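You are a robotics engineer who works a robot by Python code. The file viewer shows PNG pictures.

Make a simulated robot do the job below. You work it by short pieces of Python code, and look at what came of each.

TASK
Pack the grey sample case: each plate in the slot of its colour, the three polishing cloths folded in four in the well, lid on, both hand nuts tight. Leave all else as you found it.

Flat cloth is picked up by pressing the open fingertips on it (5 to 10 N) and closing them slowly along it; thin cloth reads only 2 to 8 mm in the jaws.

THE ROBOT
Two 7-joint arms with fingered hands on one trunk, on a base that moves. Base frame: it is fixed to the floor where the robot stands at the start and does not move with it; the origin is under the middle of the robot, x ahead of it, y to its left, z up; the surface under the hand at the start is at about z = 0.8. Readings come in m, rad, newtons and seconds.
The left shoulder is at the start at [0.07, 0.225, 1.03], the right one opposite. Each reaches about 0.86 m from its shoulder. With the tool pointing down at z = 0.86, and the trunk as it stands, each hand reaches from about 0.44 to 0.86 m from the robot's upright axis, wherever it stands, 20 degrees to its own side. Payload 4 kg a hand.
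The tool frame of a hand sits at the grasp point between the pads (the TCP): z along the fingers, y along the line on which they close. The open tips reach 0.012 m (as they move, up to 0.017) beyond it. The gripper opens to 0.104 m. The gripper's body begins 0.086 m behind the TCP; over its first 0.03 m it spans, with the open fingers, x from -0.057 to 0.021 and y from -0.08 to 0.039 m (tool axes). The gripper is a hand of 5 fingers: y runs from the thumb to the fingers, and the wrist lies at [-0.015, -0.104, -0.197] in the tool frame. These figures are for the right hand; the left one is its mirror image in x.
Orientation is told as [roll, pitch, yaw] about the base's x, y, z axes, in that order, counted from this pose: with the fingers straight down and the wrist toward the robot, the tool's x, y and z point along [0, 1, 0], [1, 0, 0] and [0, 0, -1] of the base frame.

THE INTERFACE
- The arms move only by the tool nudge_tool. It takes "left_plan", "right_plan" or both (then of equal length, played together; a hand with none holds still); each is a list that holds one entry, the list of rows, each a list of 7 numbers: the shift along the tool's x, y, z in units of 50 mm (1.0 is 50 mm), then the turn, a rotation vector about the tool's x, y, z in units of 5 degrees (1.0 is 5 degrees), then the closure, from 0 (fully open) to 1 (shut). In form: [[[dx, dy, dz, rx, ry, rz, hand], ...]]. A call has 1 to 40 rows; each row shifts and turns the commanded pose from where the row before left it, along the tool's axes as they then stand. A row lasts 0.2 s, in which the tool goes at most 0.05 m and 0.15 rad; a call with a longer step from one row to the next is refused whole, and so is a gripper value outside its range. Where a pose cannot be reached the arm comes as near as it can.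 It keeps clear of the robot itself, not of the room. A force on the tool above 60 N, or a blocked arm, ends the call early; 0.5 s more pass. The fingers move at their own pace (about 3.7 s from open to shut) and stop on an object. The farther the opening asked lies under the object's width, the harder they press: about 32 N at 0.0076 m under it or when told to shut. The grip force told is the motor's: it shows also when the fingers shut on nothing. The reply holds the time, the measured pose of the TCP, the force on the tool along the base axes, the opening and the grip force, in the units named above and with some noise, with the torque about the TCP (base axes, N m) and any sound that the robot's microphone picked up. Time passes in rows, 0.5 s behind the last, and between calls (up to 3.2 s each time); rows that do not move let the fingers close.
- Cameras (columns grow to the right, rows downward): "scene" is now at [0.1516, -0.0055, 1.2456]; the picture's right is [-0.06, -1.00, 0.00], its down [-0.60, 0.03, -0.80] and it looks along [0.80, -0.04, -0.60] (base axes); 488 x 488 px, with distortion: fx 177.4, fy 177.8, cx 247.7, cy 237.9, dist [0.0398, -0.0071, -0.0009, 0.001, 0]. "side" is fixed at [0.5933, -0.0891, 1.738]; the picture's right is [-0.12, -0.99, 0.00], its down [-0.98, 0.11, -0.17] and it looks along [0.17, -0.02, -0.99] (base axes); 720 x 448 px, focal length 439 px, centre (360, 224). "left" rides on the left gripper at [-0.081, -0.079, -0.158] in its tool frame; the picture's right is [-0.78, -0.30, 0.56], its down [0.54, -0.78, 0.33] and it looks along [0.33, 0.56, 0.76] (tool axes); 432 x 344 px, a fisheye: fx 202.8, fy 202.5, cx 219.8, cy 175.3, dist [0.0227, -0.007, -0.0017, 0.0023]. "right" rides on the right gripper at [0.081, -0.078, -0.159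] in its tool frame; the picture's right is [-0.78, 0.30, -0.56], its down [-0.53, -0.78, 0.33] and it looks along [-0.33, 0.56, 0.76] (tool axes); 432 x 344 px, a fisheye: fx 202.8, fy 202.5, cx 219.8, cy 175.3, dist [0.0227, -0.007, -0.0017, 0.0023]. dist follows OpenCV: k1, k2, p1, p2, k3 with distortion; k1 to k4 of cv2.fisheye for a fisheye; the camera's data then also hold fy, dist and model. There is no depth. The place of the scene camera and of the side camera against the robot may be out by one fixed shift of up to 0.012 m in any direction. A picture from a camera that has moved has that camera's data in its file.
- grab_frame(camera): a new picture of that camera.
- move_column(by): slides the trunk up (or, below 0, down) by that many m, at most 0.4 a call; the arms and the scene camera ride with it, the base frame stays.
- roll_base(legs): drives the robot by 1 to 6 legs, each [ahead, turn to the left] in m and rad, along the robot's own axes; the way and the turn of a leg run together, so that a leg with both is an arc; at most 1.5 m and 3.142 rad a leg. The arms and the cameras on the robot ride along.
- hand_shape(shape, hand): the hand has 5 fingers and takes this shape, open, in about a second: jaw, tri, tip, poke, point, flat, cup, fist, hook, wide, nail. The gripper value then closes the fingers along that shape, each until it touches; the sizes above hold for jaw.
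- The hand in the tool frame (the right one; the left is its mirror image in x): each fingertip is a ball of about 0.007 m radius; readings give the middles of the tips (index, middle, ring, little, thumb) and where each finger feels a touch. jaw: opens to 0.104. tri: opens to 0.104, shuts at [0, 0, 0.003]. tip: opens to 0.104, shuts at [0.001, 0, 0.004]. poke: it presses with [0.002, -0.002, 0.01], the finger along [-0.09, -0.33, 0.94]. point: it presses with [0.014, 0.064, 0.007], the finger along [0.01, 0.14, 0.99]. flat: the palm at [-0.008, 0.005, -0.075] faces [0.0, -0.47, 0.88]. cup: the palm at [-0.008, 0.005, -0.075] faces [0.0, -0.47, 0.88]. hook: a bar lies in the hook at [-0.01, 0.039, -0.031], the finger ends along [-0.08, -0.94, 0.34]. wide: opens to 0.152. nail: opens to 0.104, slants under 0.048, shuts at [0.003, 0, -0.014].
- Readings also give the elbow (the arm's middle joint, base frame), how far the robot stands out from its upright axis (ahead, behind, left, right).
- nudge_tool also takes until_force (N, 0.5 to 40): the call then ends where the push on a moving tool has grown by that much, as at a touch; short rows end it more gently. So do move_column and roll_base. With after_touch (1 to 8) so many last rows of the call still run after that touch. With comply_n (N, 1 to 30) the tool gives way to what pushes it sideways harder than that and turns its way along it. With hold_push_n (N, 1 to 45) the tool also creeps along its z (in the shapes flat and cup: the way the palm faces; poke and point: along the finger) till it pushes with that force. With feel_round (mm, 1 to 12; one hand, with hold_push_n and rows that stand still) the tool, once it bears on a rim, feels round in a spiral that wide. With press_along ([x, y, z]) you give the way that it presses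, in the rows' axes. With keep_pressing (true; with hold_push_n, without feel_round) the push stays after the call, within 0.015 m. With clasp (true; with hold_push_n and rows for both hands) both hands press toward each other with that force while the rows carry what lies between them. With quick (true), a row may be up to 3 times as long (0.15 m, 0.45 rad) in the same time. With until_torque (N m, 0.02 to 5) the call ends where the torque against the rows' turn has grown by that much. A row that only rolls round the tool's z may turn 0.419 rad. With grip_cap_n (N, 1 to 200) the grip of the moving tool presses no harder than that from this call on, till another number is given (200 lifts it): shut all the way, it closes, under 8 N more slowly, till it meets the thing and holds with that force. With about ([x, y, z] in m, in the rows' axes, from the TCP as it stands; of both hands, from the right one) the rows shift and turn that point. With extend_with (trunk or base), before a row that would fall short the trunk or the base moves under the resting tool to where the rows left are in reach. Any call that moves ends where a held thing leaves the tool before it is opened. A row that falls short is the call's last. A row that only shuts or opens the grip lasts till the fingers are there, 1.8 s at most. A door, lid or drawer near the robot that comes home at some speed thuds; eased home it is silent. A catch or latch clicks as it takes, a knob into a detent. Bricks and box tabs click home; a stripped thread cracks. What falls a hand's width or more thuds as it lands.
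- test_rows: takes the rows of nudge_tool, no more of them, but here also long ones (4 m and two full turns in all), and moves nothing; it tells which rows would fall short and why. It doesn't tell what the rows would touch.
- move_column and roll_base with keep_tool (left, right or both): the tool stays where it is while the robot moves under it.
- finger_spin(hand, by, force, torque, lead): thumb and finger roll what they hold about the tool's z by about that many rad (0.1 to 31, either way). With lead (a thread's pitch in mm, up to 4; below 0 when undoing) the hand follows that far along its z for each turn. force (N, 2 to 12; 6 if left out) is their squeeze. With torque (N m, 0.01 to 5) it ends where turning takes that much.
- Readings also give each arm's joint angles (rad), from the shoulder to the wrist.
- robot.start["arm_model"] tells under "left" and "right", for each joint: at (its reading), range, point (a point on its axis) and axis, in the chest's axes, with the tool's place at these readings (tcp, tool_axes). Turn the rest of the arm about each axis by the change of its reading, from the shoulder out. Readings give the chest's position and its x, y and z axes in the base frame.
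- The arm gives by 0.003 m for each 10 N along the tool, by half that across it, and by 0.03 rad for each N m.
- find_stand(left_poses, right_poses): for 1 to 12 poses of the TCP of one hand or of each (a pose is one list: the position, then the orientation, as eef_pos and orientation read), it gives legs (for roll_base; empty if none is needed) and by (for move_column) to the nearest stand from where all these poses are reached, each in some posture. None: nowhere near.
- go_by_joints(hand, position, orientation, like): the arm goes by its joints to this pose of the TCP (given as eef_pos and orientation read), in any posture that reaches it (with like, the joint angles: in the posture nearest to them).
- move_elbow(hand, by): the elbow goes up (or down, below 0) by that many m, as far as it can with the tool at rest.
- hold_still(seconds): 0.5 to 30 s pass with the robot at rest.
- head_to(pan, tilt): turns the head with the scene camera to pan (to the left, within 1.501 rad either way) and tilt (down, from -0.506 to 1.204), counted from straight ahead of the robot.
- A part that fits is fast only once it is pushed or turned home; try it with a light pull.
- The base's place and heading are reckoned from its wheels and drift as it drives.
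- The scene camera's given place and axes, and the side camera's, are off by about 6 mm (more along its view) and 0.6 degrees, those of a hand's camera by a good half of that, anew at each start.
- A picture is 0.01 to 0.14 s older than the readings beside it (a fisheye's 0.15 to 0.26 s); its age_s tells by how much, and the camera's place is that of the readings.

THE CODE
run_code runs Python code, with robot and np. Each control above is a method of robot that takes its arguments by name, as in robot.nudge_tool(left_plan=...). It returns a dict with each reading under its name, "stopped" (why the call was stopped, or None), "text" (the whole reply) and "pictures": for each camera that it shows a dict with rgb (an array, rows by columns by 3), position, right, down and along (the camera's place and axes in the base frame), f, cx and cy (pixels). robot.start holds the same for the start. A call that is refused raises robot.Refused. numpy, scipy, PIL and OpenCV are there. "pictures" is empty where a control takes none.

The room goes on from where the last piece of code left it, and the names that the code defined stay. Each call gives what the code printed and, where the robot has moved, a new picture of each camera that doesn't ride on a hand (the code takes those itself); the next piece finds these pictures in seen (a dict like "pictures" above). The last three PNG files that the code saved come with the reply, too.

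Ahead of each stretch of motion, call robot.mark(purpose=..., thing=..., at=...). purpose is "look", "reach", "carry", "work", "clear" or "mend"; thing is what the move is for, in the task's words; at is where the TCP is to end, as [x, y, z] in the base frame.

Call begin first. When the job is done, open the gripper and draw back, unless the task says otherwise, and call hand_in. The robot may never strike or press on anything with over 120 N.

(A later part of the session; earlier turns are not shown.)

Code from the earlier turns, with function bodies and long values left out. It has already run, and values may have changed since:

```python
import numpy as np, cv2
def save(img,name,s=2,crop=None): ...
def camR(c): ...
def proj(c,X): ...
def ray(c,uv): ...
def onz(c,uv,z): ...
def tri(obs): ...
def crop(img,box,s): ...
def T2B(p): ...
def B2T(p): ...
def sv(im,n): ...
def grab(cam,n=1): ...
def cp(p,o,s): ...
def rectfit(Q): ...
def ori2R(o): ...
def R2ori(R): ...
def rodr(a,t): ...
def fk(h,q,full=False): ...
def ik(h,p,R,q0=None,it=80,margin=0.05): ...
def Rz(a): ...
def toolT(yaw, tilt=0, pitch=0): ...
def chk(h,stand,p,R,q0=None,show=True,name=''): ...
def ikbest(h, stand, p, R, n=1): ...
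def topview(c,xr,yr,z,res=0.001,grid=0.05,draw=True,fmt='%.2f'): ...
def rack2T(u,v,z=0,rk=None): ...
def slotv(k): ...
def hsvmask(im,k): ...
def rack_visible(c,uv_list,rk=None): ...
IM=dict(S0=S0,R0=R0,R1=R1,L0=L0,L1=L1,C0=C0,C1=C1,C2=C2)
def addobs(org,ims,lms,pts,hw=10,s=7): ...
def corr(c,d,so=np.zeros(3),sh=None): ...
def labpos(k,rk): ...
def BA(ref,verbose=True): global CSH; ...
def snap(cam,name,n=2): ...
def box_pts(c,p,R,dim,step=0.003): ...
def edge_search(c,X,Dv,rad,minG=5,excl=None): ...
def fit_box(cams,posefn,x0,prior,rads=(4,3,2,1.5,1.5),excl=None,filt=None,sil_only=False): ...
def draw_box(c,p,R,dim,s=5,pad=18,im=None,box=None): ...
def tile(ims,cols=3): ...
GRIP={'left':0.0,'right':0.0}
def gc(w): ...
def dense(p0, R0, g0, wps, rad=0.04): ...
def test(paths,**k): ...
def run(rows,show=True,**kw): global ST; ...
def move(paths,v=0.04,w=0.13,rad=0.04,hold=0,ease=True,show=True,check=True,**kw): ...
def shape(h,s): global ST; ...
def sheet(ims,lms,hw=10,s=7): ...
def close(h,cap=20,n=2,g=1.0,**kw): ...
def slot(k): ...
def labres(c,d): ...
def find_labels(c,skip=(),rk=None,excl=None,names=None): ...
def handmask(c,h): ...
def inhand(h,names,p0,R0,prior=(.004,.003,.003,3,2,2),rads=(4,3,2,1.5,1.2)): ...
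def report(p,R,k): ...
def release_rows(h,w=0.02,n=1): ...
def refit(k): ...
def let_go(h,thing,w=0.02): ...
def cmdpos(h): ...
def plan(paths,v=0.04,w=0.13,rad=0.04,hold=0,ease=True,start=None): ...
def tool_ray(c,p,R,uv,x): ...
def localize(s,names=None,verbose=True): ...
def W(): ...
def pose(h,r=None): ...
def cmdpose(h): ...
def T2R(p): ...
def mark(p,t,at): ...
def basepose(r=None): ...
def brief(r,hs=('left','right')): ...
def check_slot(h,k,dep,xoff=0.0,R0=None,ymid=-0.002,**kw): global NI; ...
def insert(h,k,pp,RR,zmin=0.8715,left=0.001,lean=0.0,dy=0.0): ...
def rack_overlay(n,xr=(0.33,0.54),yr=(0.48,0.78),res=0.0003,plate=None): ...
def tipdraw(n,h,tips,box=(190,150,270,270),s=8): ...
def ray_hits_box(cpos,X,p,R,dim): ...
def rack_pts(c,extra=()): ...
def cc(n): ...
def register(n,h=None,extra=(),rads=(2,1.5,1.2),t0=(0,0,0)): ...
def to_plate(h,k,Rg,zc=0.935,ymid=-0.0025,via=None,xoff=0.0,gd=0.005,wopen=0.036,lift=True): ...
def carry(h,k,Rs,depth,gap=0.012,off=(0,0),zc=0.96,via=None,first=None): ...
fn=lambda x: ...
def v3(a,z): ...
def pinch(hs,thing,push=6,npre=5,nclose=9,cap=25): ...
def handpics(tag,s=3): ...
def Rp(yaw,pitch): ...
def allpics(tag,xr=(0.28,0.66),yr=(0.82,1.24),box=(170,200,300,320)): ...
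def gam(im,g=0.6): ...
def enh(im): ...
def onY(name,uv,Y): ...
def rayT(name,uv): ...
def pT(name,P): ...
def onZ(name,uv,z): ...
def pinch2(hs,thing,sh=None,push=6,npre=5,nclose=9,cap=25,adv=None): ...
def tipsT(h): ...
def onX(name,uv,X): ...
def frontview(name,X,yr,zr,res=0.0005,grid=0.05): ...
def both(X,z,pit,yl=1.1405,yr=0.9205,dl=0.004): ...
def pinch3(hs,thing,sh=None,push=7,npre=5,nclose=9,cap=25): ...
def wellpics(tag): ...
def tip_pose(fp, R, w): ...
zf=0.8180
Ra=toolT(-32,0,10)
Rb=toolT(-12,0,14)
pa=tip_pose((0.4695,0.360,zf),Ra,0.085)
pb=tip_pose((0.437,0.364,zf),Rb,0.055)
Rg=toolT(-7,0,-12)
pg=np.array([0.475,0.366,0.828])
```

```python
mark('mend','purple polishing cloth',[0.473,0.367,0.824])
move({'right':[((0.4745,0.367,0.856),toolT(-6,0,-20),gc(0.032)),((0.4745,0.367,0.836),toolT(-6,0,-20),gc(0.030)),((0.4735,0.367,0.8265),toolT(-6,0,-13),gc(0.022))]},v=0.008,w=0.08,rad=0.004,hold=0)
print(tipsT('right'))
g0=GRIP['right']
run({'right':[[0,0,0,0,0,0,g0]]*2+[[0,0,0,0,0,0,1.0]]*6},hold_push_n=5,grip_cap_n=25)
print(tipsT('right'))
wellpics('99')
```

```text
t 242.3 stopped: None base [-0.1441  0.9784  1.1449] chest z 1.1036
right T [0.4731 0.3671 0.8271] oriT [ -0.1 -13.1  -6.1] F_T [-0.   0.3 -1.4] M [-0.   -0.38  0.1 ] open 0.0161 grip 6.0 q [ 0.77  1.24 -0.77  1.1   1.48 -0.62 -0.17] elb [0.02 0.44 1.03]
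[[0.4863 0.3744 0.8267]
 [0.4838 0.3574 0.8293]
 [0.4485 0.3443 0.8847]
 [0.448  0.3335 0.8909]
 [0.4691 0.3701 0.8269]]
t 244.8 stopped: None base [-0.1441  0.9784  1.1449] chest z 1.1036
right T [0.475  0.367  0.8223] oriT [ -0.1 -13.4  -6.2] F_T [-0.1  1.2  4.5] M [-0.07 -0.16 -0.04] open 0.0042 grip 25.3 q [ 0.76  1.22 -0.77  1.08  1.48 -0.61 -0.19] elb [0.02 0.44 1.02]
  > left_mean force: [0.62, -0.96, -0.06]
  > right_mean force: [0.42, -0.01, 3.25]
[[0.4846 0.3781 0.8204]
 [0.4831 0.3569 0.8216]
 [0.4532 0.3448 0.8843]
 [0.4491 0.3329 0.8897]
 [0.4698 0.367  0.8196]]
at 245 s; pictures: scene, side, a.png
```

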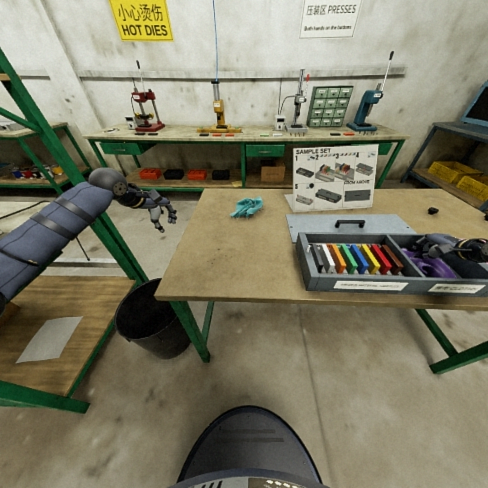

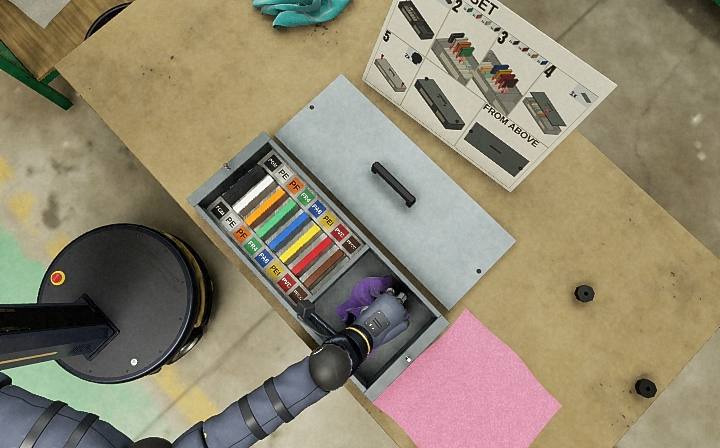

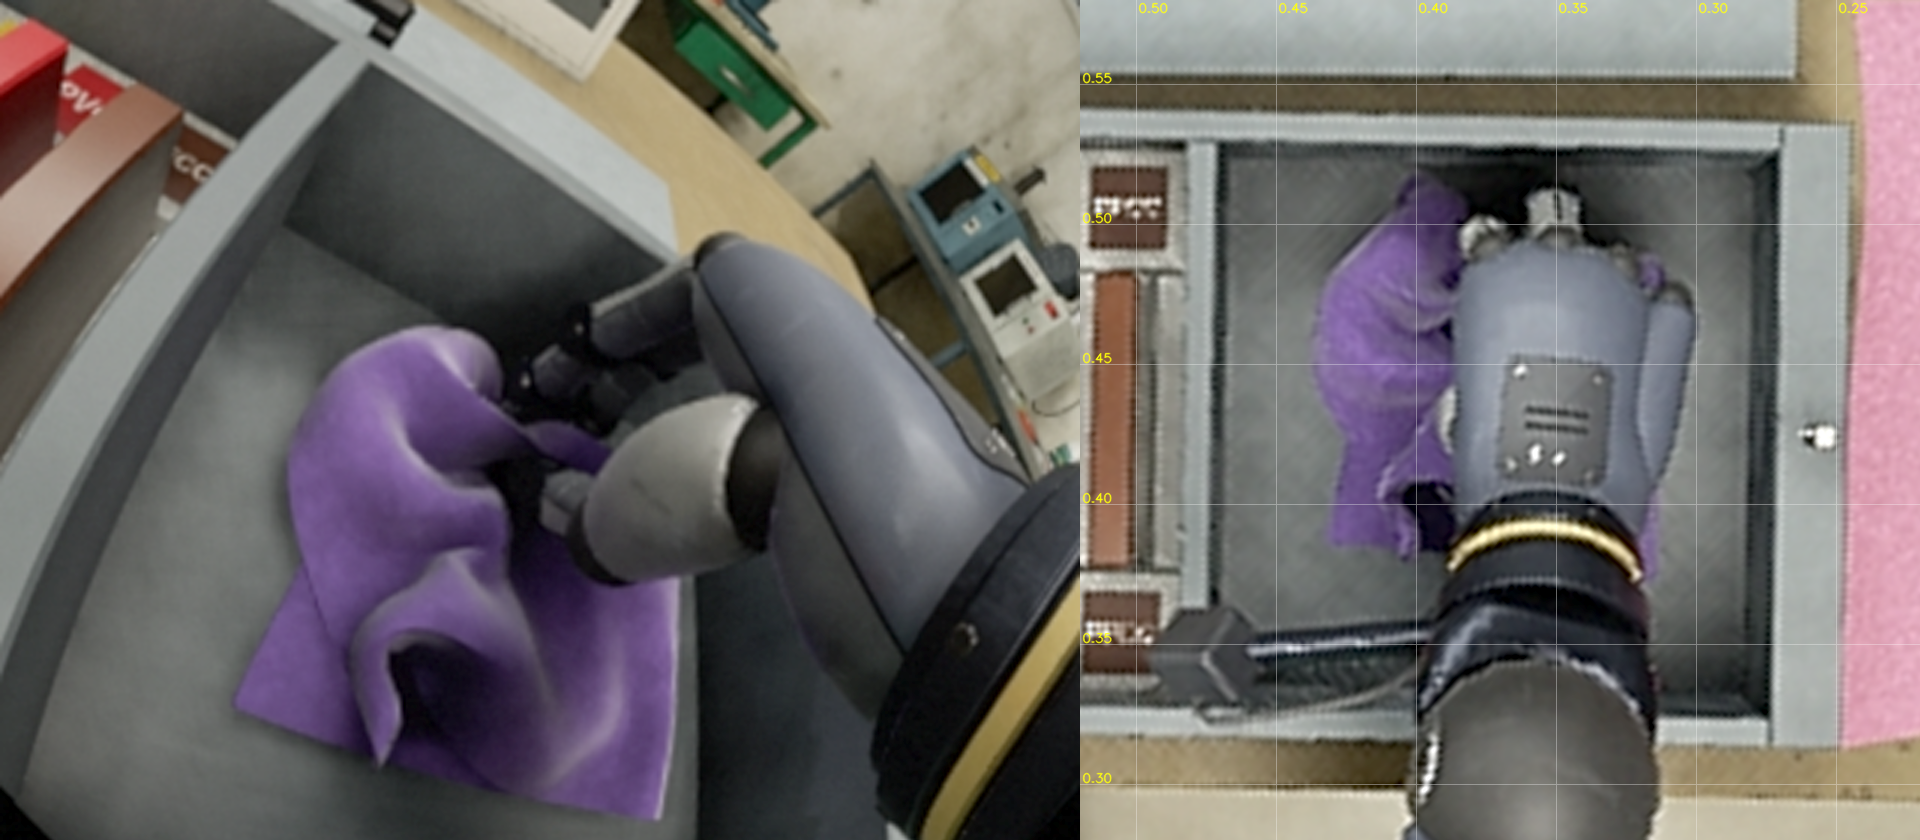

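```python
pw=np.array([0.40,0.368,1.04])
mark('mend','purple polishing cloth',pw)
move({'right':[((0.462,0.367,0.88),toolT(-4,0,-10),None),((0.42,0.368,0.99),toolT(-1,0,0),None),(pw,toolT(-1,0,0),None)]},v=0.025,rad=0.02,hold=3)
wellpics('100')
snap('scene','C100',6); sv(gam(crop(IM['C100']['rgb'],(385,185,488,295),9),0.7),'b.png')
```

```text
t 248.1 stopped: None base [-0.1441  0.9784  1.1449] chest z 1.1036
right T [0.3999 0.368  1.0395] oriT [ 0.  -0.1 -1. ] F_T [-0.2  2.2 -1.3] M [-0.12 -0.35 -0.11] open 0.0037 grip 25.1 q [ 1.27  1.29 -0.66  1.14  1.35 -1.46 -0.22] elb [0.02 0.43 1.09]
  > left_mean force: [-0.39, -0.53, 0.85]
  > right_mean force: [1.42, 1.47, -1.2]
at 249 s; pictures: scene, side, a.png, b.png
```

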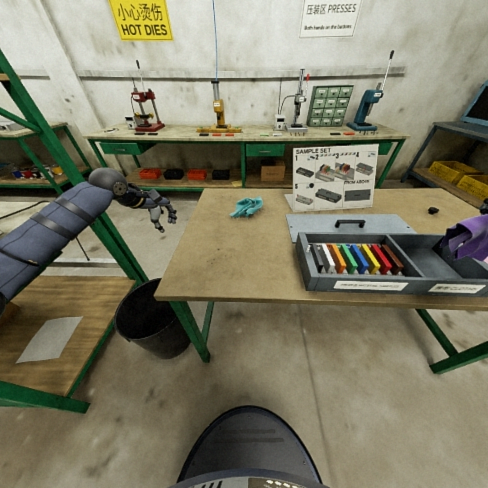

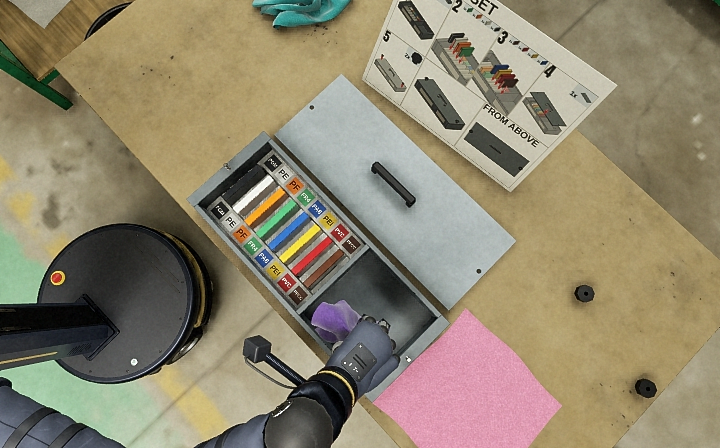

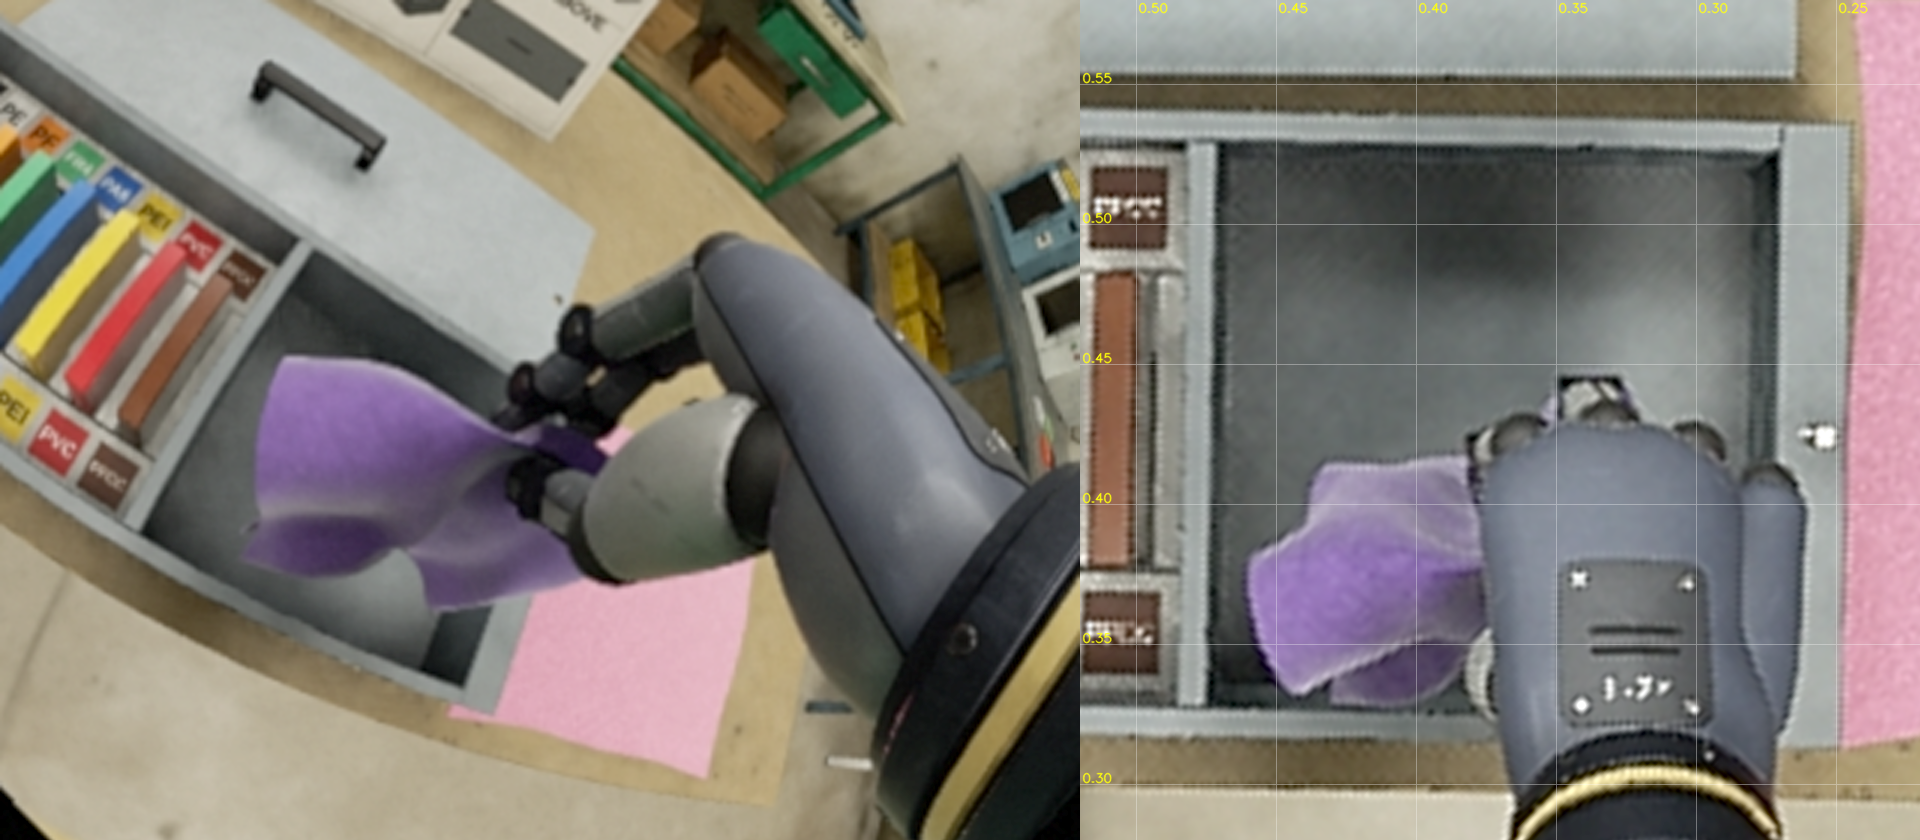

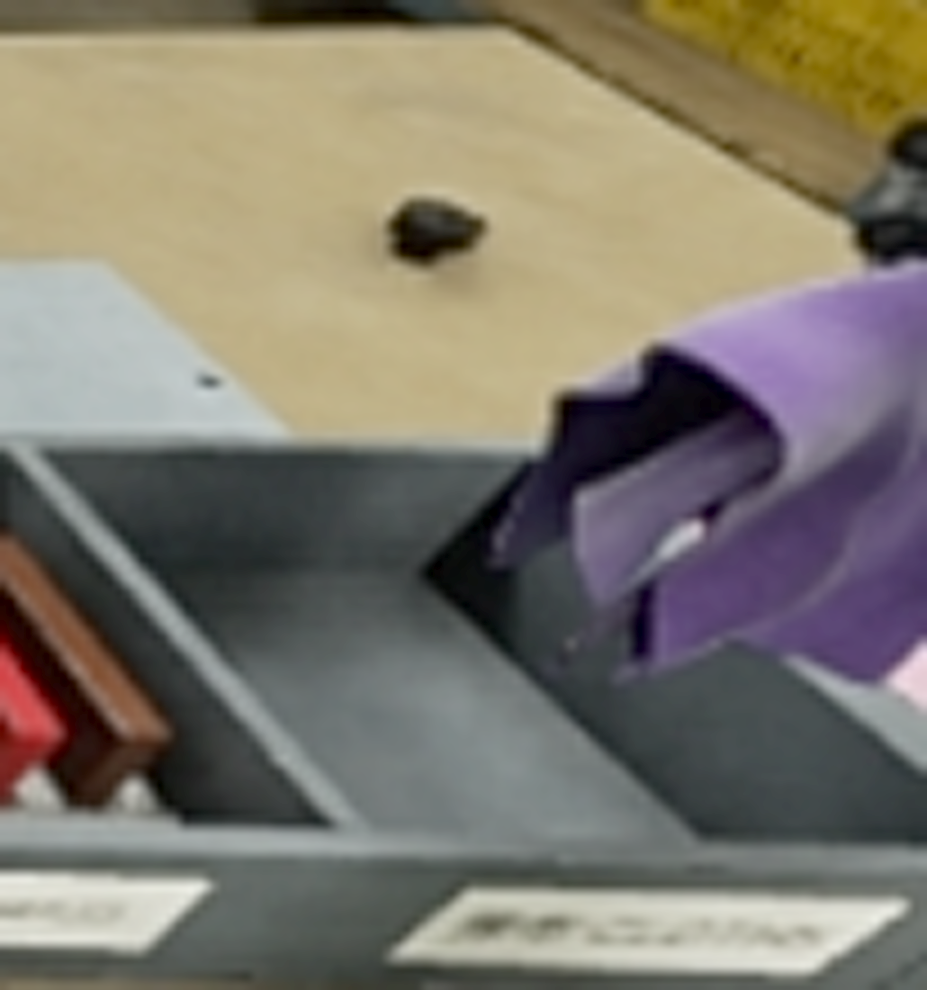

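```python
pw=np.array([0.478,0.366,0.872])
mark('mend','purple polishing cloth',pw)
Y=0.366
move({'right':[((0.285,Y,1.035),toolT(-1,0,0),None),((0.28,Y,0.95),toolT(-1,0,0),None),((0.32,Y,0.912),toolT(-1,0,5),None),((0.40,Y,0.895),toolT(-1,0,8),None)]},v=0.025,rad=0.025,hold=2)
wellpics('101')
snap('scene','C101',6); sv(gam(crop(IM['C101']['rgb'],(385,205,488,315),9),0.7),'b.png')
```

```text
t 252.4 stopped: None base [-0.1441  0.9784  1.1449] chest z 1.1033
right T [0.3998 0.3661 0.8946] oriT [-0.2  8.  -0.9] F_T [ 0.4  1.5 -0.5] M [ 0.12 -0.24 -0.04] open 0.0037 grip 25.0 q [ 1.11  1.31 -0.92  1.11  1.49 -1.2  -0.23] elb [0.02 0.43 1.07]
  > left_mean force: [-0.48, -0.73, 1.13]
  > right_mean force: [1.05, 0.3, -0.57]
at 253 s; pictures: scene, side, a.png, b.png
```

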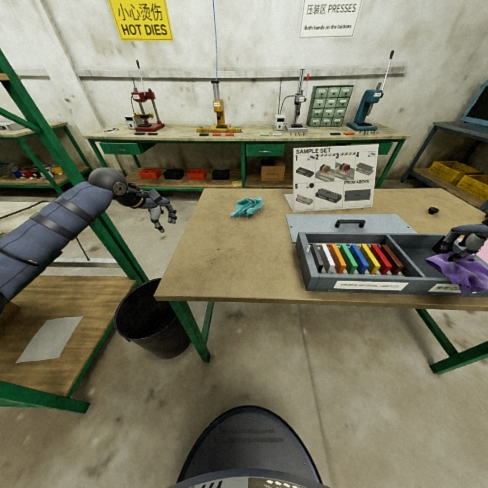

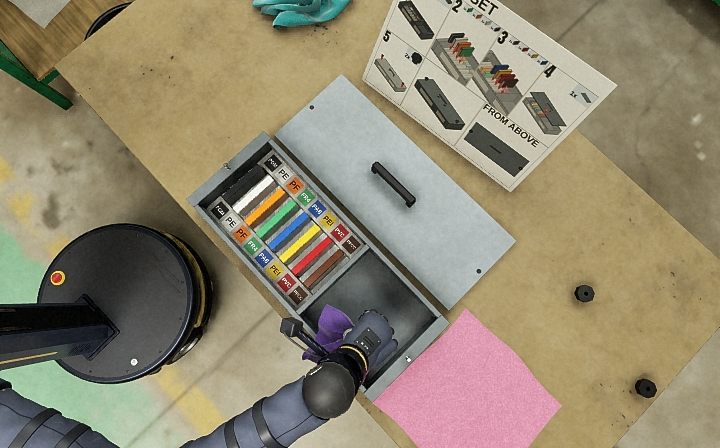

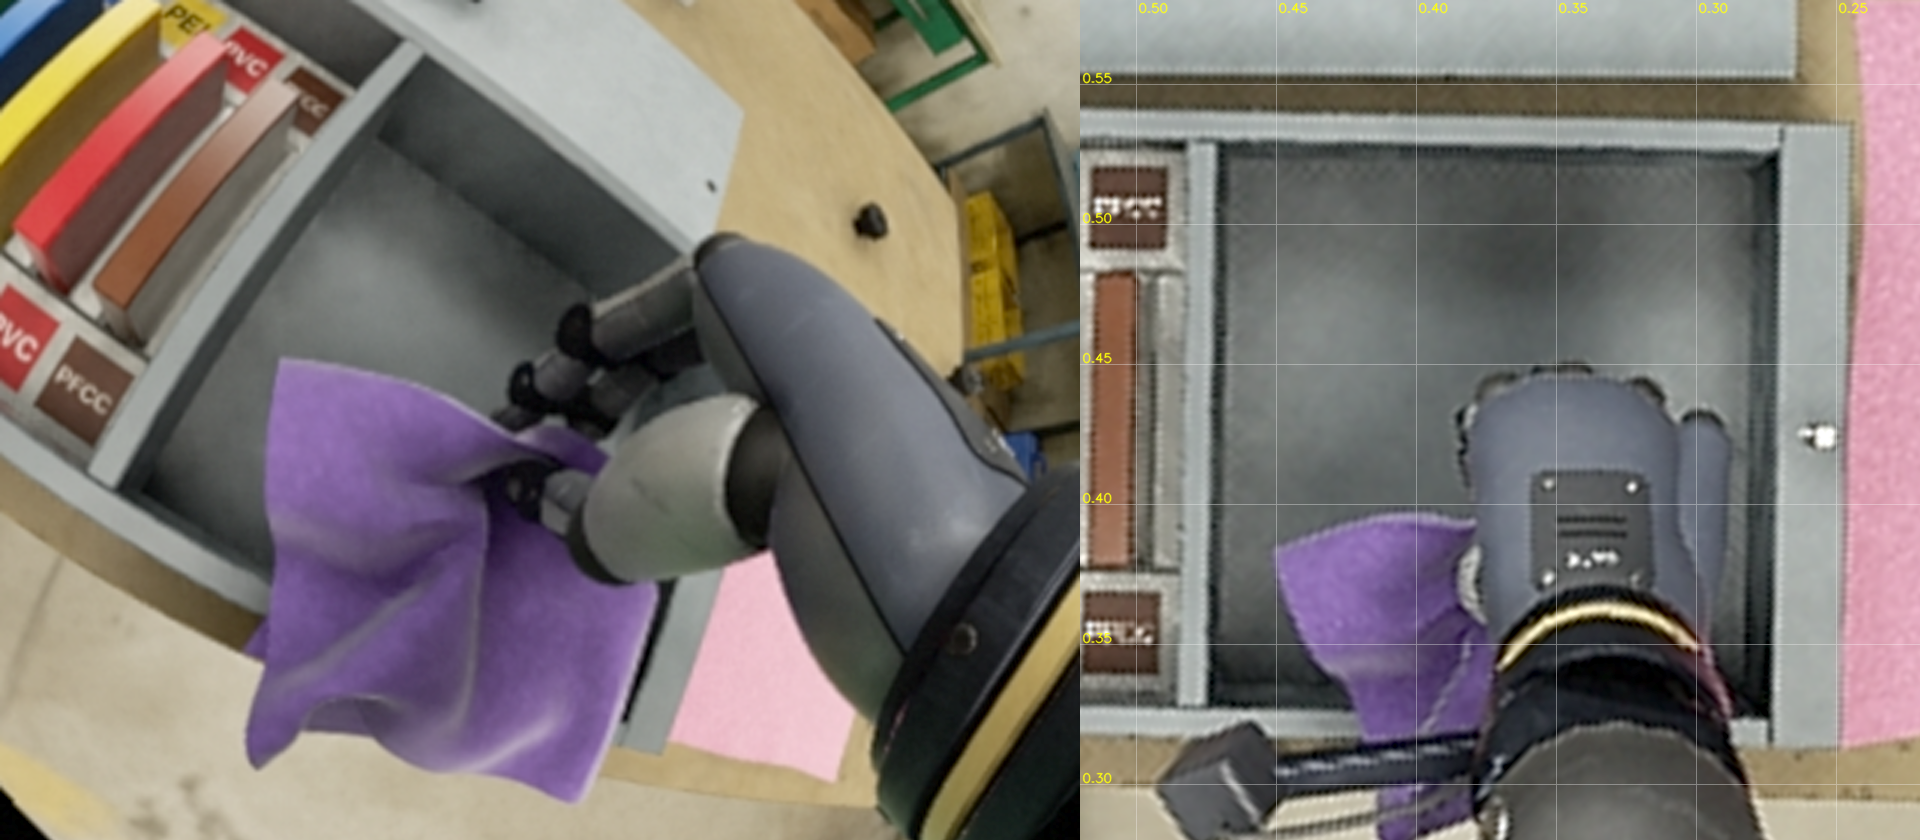

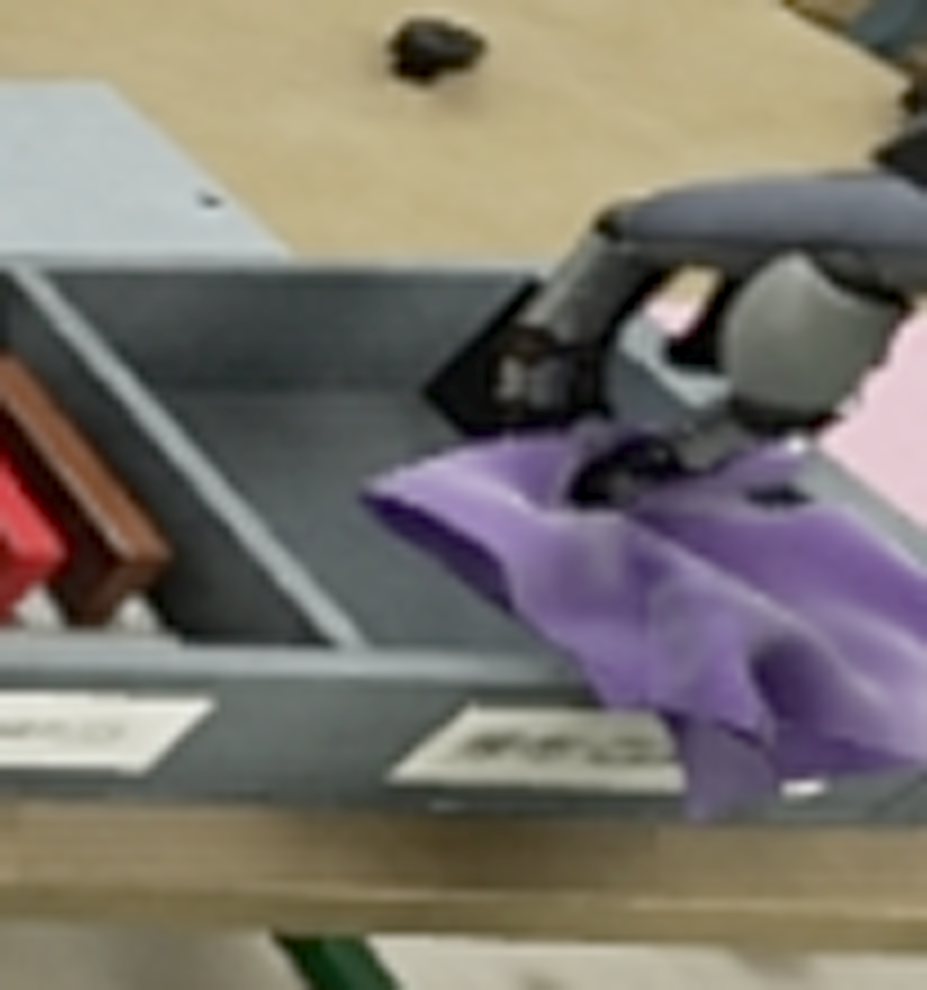

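```python
pw=np.array([0.476,Y,0.856])
mark('mend','purple polishing cloth',pw)
move({'right':[((0.437,Y,0.858),toolT(-1,0,6),None),(pw,toolT(-1,0,-3),None)]},v=0.014,rad=0.015,hold=3)
wellpics('102')
snap('scene','C102',6); sv(gam(crop(IM['C102']['rgb'],(385,205,488,315),9),0.7),'b.png')
```

```text
t 255.1 stopped: None base [-0.1441  0.9784  1.1449] chest z 1.1039
right T [0.4766 0.3658 0.8559] oriT [ 0.2 -2.9 -0.9] F_T [-0.1  1.7  0.5] M [-0.34 -0.21 -0.12] open 0.0037 grip 25.0 q [ 1.09  1.14 -0.93  0.88  1.53 -0.94 -0.37] elb [0.06 0.46 1.04]
  > left_mean force: [-0.18, -0.88, 1.04]
  > right_mean force: [1.54, 1.07, 0.48]
at 256 s; pictures: scene, side, a.png, b.png
```

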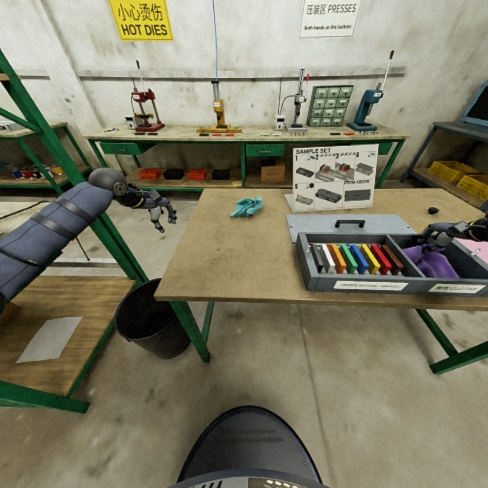

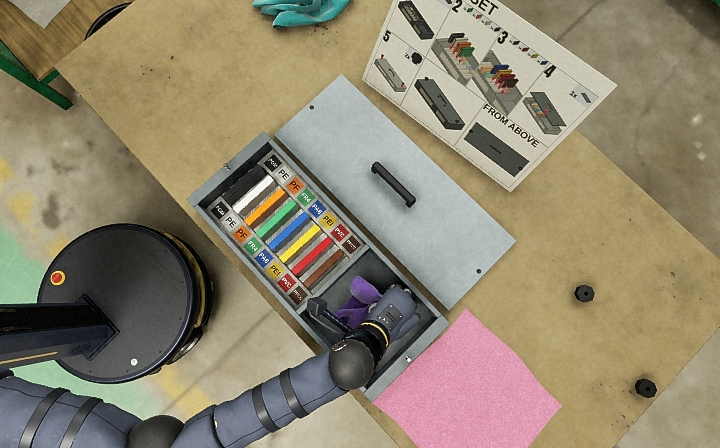

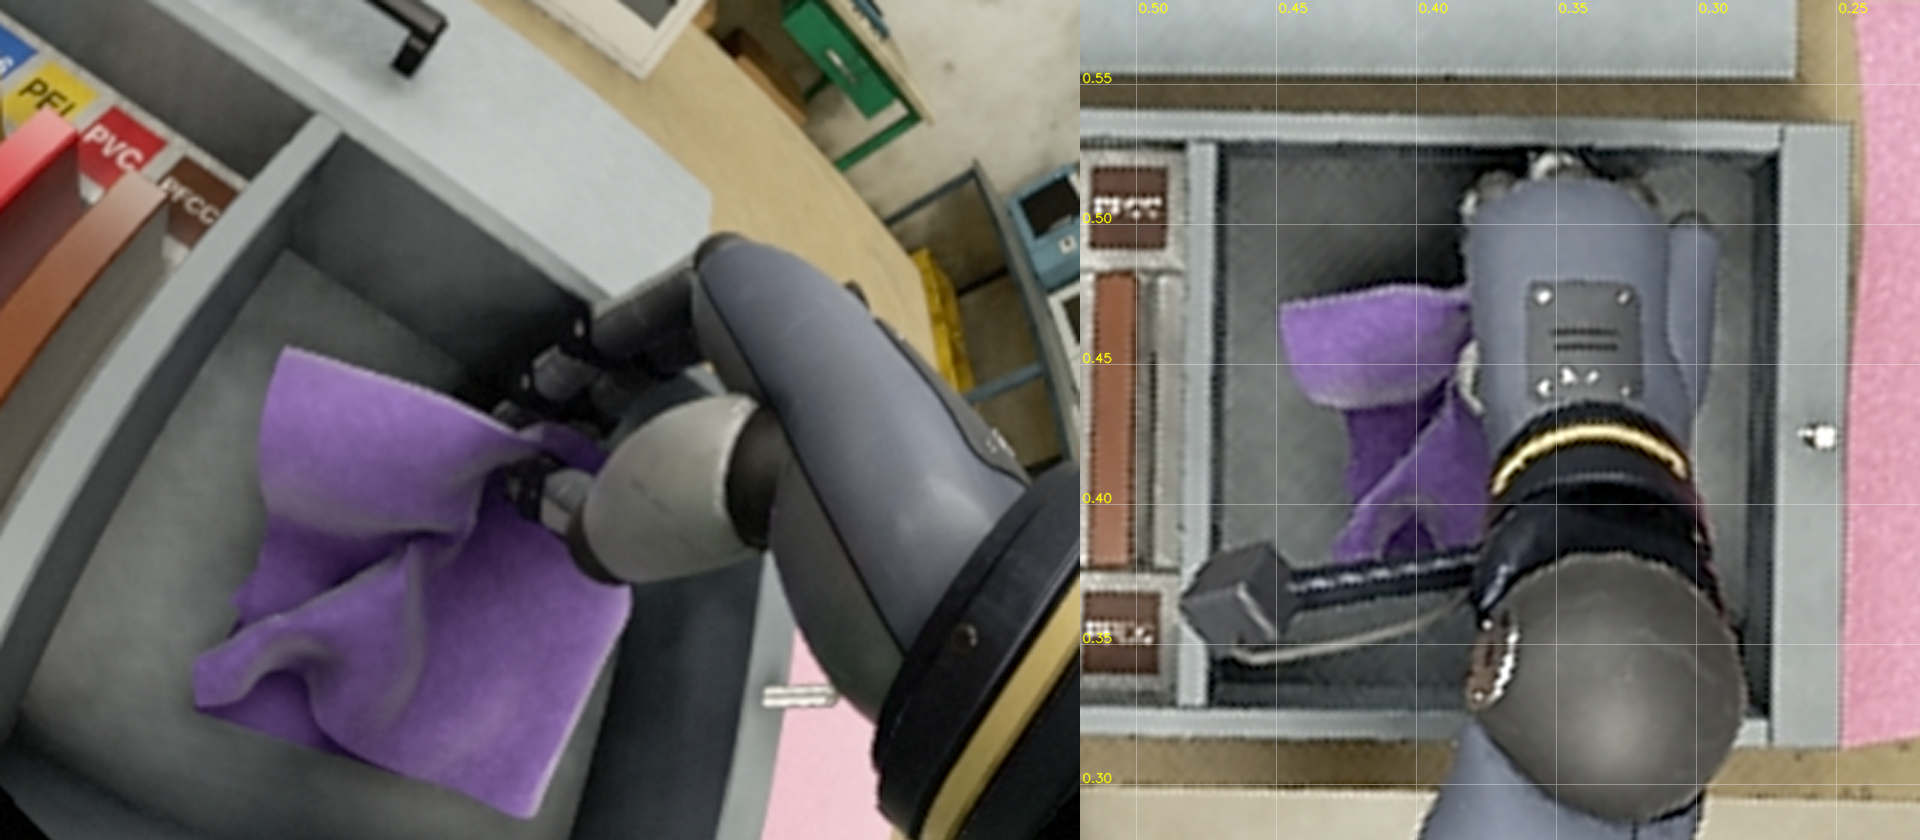

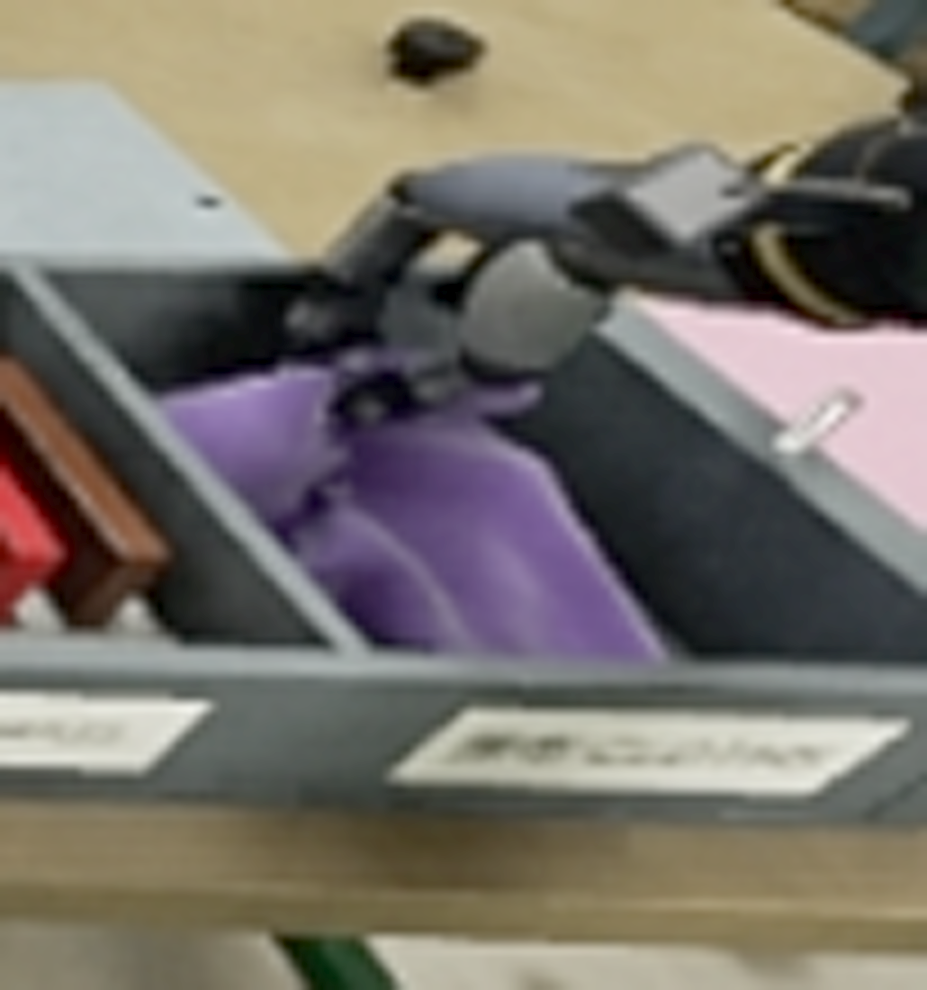

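```python
pw=np.array([0.46,0.375,0.95])
mark('clear','purple polishing cloth',pw)
move({'right':[((0.478,Y,0.862),toolT(-1,0,-6),gc(0.024))]},v=0.003,hold=1,show=False)
move({'right':[((0.482,Y,0.90),toolT(-1,0,-6),gc(0.035)),(pw,toolT(-1,0,-5),gc(0.04))]},v=0.025,hold=3)
snap('right','R103',6); snap('scene','C103',8); snap('side','S103',4)
sv(np.hstack([gam(topview(cc('R103'),(0.31,0.55),(0.25,0.49),0.82,0.24/840,0.02),0.8),gam(topview(cc('S103'),(0.31,0.55),(0.25,0.49),0.82,0.24/840,0.02),0.8)]),'a.png')
sv(gam(crop(IM['C103']['rgb'],(385,225,488,295),12),0.7),'b.png')
```

```text
t 259.4 stopped: None base [-0.1441  0.9784  1.1449] chest z 1.1039
right T [0.4597 0.3754 0.9496] oriT [ 0.1 -4.9 -0.9] F_T [ 2.6 -0.1 -1.6] M [0.2  0.15 0.01] open 0.0385 grip 0.0 q [ 1.19  1.25 -0.88  1.07  1.47 -1.09 -0.24] elb [0.04 0.44 1.07]
  > left_mean force: [-0.3, -1.0, 0.97]
  > right_mean force: [1.44, -2.15, -1.65]
at 259 s; pictures: scene, side, a.png, b.png
```

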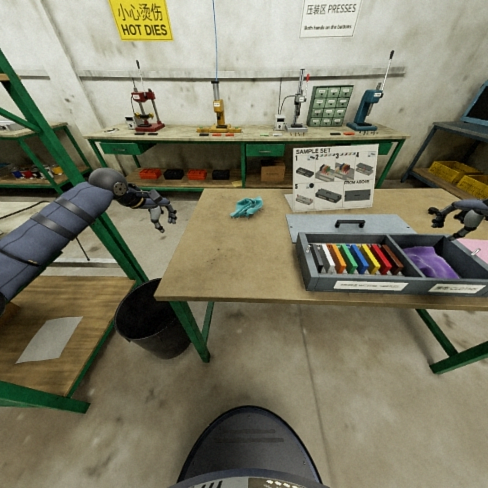

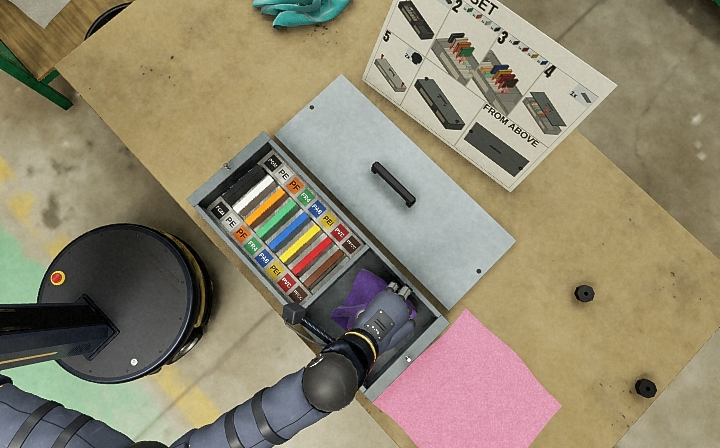

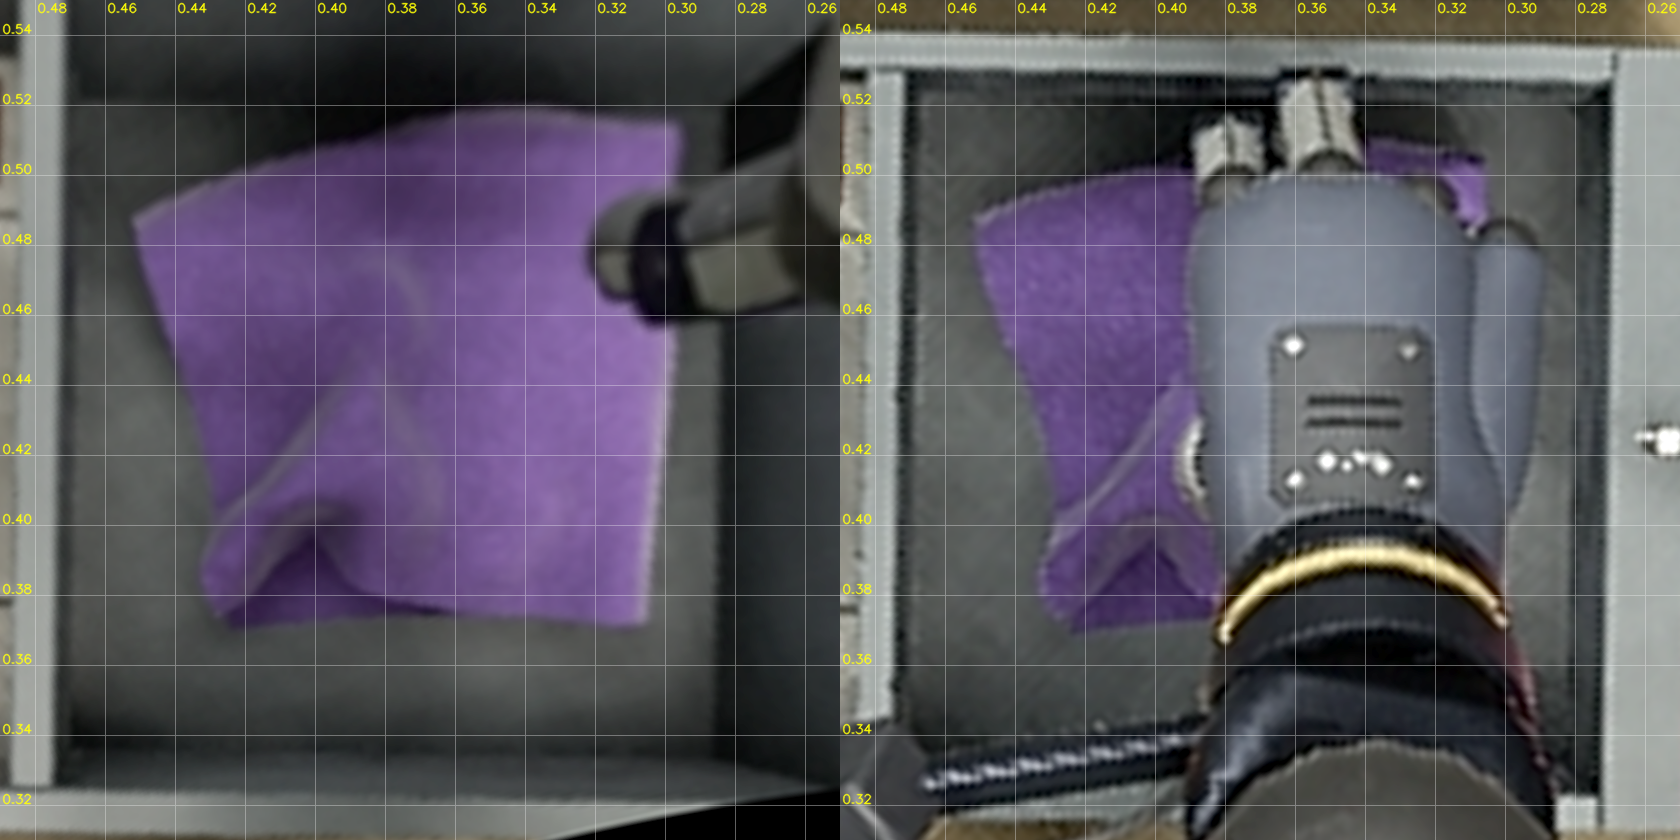

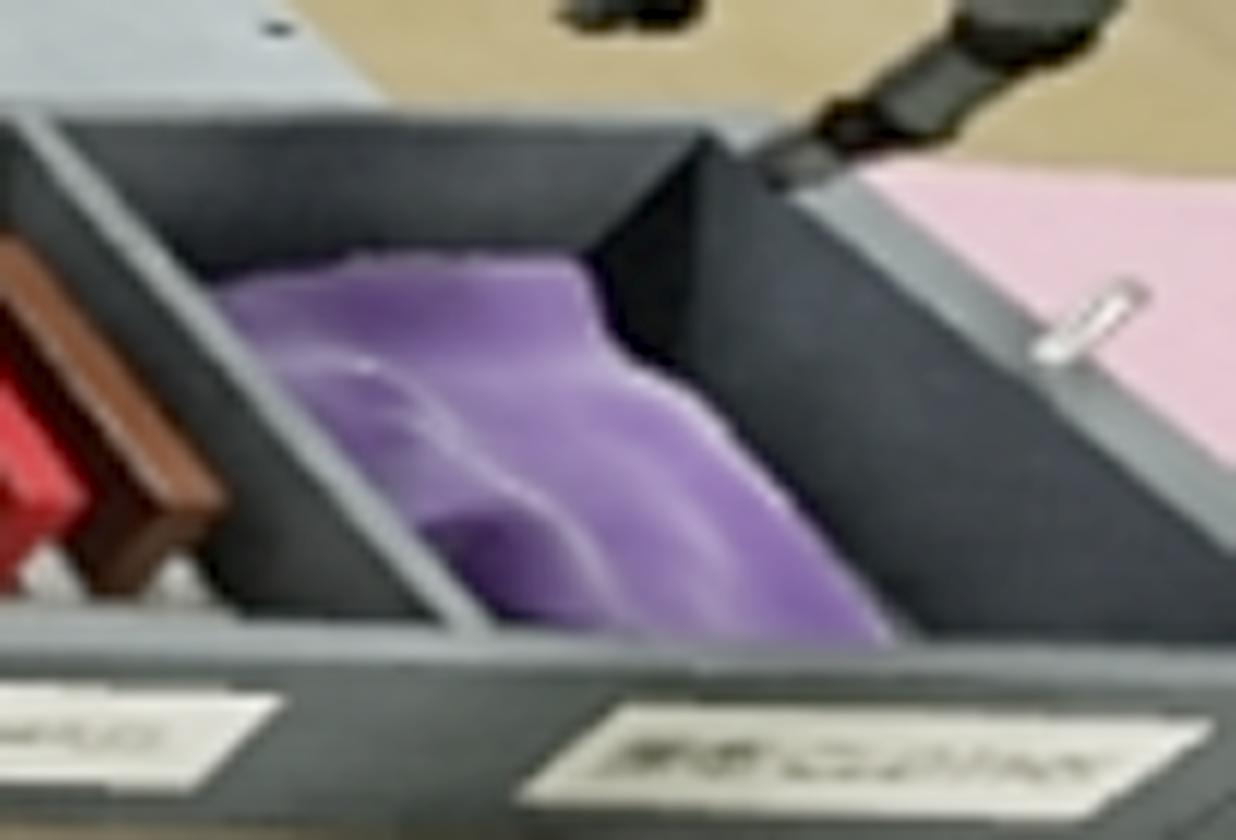

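```python
snap('left','L103',8)
xr=(0.69,0.99); yr=(0.86,1.16)
ims=[gam(topview(cc(n),xr,yr,0.812,0.3/620,0.05),0.85) for n in ('S103','L103','L88','R88','R86','L86')]
sv(tile(ims,3),'a.png')
sv(np.hstack([crop(IM['L88']['rgb'],(145,0,240,85),9),crop(IM['R88']['rgb'],(200,0,320,85),9)]),'b.png')
```

```text
at 259 s; pictures: a.png, b.png
```

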